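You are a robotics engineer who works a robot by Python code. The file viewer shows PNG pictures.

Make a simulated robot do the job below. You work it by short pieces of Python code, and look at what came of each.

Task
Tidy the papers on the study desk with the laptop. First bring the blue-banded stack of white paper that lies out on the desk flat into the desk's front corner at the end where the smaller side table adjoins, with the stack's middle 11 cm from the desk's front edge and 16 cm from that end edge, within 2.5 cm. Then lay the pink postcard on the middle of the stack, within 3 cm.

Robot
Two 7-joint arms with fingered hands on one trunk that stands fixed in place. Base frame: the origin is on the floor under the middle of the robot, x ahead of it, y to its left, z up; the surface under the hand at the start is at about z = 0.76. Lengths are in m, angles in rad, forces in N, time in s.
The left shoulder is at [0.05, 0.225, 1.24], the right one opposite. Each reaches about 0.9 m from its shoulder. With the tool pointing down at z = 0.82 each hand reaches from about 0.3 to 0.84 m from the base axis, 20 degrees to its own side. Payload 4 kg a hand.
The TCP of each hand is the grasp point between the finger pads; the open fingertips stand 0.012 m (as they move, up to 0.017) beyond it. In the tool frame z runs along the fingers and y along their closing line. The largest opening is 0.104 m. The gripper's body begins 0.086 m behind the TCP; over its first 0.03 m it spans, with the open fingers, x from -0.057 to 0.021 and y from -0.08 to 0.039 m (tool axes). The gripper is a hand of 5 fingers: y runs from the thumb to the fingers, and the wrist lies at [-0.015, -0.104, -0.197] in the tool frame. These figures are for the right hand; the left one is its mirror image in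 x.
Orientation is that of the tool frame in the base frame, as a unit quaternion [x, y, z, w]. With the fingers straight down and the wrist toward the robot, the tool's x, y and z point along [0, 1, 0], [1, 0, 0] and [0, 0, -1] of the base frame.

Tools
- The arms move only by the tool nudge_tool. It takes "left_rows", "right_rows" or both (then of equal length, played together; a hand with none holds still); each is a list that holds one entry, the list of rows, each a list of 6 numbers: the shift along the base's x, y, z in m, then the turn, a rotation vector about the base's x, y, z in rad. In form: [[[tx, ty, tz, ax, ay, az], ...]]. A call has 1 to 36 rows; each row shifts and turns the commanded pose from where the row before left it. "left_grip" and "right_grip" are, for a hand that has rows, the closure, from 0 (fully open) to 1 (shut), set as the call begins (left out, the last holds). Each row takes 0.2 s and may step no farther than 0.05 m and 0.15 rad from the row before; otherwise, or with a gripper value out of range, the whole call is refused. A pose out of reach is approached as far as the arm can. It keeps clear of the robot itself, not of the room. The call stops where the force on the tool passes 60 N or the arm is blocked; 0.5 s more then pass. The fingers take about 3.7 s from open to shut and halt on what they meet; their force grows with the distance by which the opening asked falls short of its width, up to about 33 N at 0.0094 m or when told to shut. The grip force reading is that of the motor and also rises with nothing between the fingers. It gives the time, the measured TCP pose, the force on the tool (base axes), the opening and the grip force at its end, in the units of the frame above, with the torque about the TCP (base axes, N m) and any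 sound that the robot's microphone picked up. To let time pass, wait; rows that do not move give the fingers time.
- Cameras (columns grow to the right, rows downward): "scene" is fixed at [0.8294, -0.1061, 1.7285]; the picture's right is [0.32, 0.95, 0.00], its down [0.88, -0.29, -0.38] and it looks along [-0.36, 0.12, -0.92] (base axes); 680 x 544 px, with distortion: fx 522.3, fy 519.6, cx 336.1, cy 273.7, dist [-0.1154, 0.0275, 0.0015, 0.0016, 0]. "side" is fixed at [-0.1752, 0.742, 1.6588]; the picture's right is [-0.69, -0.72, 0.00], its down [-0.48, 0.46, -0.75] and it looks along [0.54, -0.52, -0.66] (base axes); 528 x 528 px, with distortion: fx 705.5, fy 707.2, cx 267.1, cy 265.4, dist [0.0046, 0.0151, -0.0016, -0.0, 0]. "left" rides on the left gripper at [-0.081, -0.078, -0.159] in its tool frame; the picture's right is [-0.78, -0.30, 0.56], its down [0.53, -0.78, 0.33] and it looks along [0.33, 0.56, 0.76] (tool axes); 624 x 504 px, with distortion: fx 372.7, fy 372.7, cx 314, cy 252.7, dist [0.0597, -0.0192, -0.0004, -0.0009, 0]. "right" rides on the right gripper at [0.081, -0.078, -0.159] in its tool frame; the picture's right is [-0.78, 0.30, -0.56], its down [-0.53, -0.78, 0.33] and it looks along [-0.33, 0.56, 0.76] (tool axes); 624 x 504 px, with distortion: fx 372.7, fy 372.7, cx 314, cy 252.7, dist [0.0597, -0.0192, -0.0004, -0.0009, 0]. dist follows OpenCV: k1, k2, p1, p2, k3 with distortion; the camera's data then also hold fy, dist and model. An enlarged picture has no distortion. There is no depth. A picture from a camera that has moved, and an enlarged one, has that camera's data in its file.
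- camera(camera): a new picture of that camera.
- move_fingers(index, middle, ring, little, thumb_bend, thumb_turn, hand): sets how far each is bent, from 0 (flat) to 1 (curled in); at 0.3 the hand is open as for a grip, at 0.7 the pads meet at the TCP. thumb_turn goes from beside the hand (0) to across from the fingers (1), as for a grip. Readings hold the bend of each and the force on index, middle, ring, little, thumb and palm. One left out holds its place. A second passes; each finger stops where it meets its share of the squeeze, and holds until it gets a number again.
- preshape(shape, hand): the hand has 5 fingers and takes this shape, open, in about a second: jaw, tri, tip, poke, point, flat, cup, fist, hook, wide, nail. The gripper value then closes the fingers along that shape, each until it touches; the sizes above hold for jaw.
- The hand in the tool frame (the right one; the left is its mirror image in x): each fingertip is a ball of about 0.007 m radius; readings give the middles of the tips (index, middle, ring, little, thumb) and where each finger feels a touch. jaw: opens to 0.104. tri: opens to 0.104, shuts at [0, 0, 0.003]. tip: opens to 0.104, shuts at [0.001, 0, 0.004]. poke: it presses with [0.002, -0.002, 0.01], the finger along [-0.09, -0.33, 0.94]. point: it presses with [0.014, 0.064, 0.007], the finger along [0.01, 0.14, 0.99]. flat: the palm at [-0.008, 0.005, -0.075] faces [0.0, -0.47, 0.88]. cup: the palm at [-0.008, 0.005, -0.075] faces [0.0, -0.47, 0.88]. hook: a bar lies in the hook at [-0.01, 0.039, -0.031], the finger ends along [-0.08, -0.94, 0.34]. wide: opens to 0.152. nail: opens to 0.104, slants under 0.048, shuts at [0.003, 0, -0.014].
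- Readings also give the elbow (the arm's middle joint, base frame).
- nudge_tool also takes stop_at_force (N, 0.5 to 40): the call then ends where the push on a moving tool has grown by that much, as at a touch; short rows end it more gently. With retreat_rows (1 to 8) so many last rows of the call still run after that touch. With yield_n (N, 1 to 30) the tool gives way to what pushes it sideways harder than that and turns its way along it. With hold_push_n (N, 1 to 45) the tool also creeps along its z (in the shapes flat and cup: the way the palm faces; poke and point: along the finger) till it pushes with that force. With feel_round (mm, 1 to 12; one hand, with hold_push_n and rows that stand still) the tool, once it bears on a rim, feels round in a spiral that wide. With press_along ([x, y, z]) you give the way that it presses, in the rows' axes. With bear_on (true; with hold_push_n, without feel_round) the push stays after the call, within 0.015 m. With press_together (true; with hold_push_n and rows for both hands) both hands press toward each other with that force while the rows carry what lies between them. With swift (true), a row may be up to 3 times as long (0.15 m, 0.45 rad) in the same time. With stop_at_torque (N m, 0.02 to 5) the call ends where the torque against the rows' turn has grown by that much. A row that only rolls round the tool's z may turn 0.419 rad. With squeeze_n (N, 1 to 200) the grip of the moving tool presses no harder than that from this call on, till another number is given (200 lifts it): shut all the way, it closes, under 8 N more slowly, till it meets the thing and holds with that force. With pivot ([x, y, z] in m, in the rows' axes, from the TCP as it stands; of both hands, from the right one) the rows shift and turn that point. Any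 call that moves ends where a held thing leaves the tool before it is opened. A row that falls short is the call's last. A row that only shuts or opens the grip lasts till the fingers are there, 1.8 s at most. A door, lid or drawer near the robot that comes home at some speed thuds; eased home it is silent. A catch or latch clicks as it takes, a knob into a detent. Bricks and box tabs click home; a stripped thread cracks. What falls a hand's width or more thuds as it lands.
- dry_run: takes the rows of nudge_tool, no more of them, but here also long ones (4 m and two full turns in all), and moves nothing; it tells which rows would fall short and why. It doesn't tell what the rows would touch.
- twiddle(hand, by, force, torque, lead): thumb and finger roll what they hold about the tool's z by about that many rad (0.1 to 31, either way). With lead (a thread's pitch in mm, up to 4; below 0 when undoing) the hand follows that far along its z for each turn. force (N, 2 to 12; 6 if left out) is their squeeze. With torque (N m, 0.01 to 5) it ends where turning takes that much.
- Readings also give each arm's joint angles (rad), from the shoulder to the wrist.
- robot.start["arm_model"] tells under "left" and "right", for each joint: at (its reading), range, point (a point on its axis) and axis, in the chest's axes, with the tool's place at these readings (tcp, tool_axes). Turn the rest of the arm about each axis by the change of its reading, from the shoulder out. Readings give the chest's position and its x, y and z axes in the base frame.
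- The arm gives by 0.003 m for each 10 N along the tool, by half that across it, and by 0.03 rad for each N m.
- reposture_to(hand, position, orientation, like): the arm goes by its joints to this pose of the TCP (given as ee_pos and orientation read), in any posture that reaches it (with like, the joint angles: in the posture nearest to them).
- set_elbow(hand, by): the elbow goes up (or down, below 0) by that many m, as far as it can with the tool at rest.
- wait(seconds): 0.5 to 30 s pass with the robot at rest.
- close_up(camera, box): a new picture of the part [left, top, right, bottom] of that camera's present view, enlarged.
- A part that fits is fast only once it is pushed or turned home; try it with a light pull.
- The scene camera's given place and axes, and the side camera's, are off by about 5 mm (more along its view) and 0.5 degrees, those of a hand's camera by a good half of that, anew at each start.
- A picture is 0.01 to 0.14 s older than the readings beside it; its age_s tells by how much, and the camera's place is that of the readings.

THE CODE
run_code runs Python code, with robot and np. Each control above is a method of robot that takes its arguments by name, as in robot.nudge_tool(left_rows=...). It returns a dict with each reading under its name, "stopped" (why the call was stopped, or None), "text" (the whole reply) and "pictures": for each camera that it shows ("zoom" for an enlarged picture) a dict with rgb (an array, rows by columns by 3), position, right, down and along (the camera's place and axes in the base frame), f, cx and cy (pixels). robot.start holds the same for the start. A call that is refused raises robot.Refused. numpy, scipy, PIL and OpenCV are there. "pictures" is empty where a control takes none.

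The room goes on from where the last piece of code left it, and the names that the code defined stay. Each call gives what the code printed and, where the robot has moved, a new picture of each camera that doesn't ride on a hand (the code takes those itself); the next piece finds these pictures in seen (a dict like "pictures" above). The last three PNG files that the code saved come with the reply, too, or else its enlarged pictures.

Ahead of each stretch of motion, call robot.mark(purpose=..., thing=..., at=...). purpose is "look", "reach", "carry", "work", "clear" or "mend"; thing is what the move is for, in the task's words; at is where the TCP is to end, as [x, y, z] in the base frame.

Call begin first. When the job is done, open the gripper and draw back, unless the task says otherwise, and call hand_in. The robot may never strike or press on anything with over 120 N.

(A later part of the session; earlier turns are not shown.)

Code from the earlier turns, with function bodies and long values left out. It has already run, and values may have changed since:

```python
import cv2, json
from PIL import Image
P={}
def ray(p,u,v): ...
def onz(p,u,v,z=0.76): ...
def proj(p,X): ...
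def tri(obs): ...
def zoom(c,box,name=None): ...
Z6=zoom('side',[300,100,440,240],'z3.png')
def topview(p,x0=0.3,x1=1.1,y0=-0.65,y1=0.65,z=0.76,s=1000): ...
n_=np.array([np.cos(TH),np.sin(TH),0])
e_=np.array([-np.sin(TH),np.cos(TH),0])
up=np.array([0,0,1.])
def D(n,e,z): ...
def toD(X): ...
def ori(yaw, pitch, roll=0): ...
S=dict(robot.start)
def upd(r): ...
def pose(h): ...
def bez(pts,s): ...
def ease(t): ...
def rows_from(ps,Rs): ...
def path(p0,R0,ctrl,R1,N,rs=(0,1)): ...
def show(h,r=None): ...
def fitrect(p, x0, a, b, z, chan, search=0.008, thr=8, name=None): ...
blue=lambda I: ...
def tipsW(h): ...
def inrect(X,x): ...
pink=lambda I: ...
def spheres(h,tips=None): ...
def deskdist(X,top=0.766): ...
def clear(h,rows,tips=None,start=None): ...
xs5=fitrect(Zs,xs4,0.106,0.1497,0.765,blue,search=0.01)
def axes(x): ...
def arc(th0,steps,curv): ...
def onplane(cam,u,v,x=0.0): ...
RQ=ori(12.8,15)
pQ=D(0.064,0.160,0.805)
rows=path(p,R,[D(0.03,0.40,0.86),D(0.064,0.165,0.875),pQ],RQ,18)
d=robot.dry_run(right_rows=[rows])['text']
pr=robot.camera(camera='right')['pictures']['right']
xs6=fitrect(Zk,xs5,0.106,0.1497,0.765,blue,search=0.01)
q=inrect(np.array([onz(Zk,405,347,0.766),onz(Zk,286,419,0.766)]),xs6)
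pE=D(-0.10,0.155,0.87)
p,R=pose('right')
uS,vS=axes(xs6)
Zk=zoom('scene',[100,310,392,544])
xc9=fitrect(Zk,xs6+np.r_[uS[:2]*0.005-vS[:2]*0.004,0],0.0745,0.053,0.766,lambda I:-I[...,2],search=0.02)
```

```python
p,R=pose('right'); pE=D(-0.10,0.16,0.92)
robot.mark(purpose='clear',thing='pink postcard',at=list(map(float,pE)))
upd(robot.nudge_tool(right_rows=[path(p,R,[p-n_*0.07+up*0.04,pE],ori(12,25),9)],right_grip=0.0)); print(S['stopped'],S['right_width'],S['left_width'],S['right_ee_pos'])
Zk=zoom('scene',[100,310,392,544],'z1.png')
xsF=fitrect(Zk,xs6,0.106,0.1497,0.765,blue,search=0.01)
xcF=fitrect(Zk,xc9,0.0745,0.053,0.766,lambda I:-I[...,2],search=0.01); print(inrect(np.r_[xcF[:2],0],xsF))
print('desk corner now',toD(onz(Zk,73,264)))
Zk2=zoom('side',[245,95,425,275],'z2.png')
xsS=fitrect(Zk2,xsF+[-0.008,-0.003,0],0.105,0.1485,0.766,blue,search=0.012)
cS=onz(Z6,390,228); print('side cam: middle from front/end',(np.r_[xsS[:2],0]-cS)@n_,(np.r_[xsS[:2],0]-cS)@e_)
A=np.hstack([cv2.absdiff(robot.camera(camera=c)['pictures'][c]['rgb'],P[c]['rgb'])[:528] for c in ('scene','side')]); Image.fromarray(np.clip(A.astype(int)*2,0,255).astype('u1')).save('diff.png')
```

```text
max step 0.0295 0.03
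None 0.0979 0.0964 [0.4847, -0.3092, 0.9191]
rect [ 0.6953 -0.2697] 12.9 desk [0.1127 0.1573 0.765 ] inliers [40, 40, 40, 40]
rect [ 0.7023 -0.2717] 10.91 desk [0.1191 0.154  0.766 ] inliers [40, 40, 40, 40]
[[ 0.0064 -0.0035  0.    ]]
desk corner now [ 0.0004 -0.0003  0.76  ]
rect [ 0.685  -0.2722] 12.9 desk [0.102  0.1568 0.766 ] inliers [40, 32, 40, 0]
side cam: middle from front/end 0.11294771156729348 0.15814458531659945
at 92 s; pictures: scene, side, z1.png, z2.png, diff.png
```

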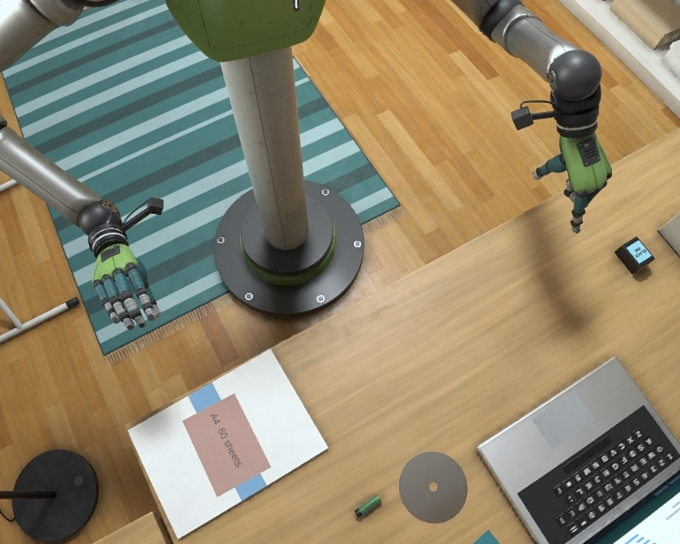

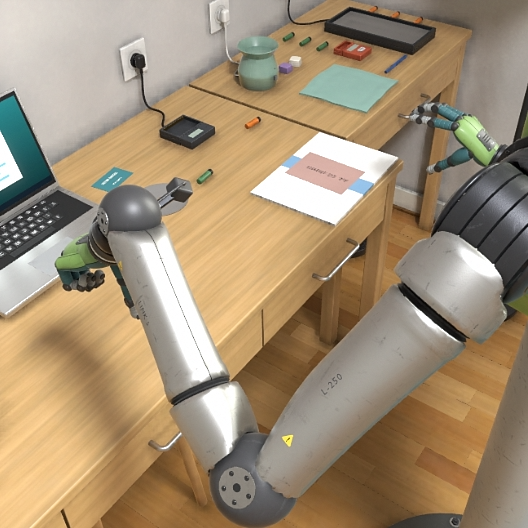

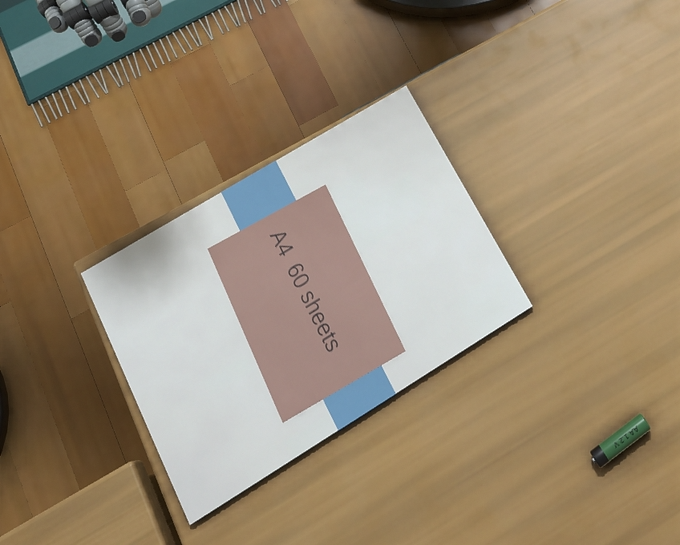

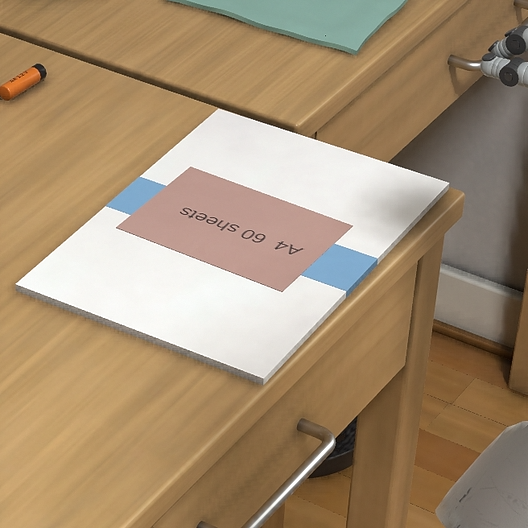

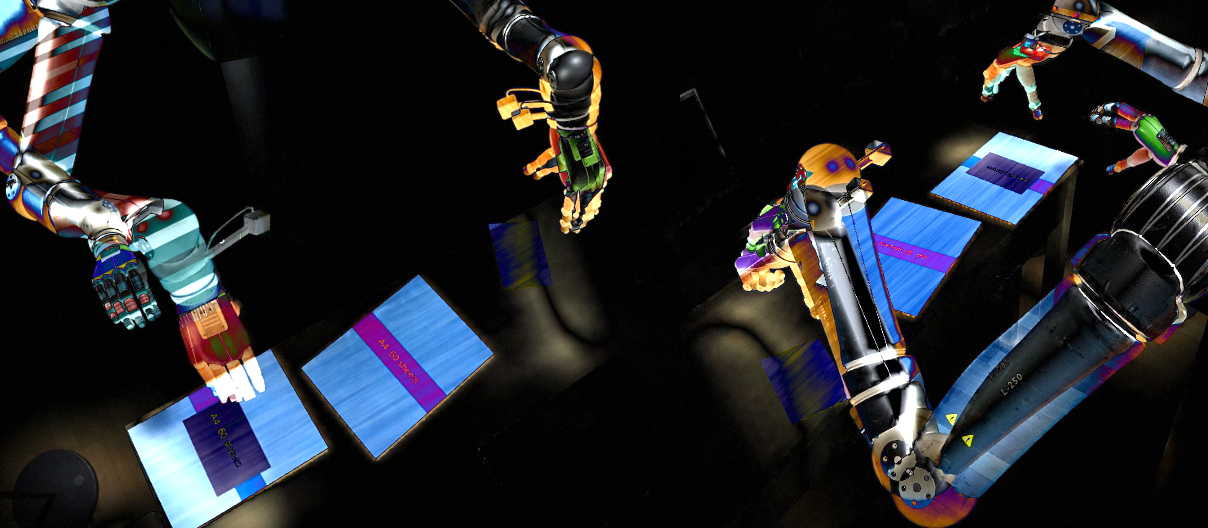

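Request:
hand_in()

```text
Handed in.
```

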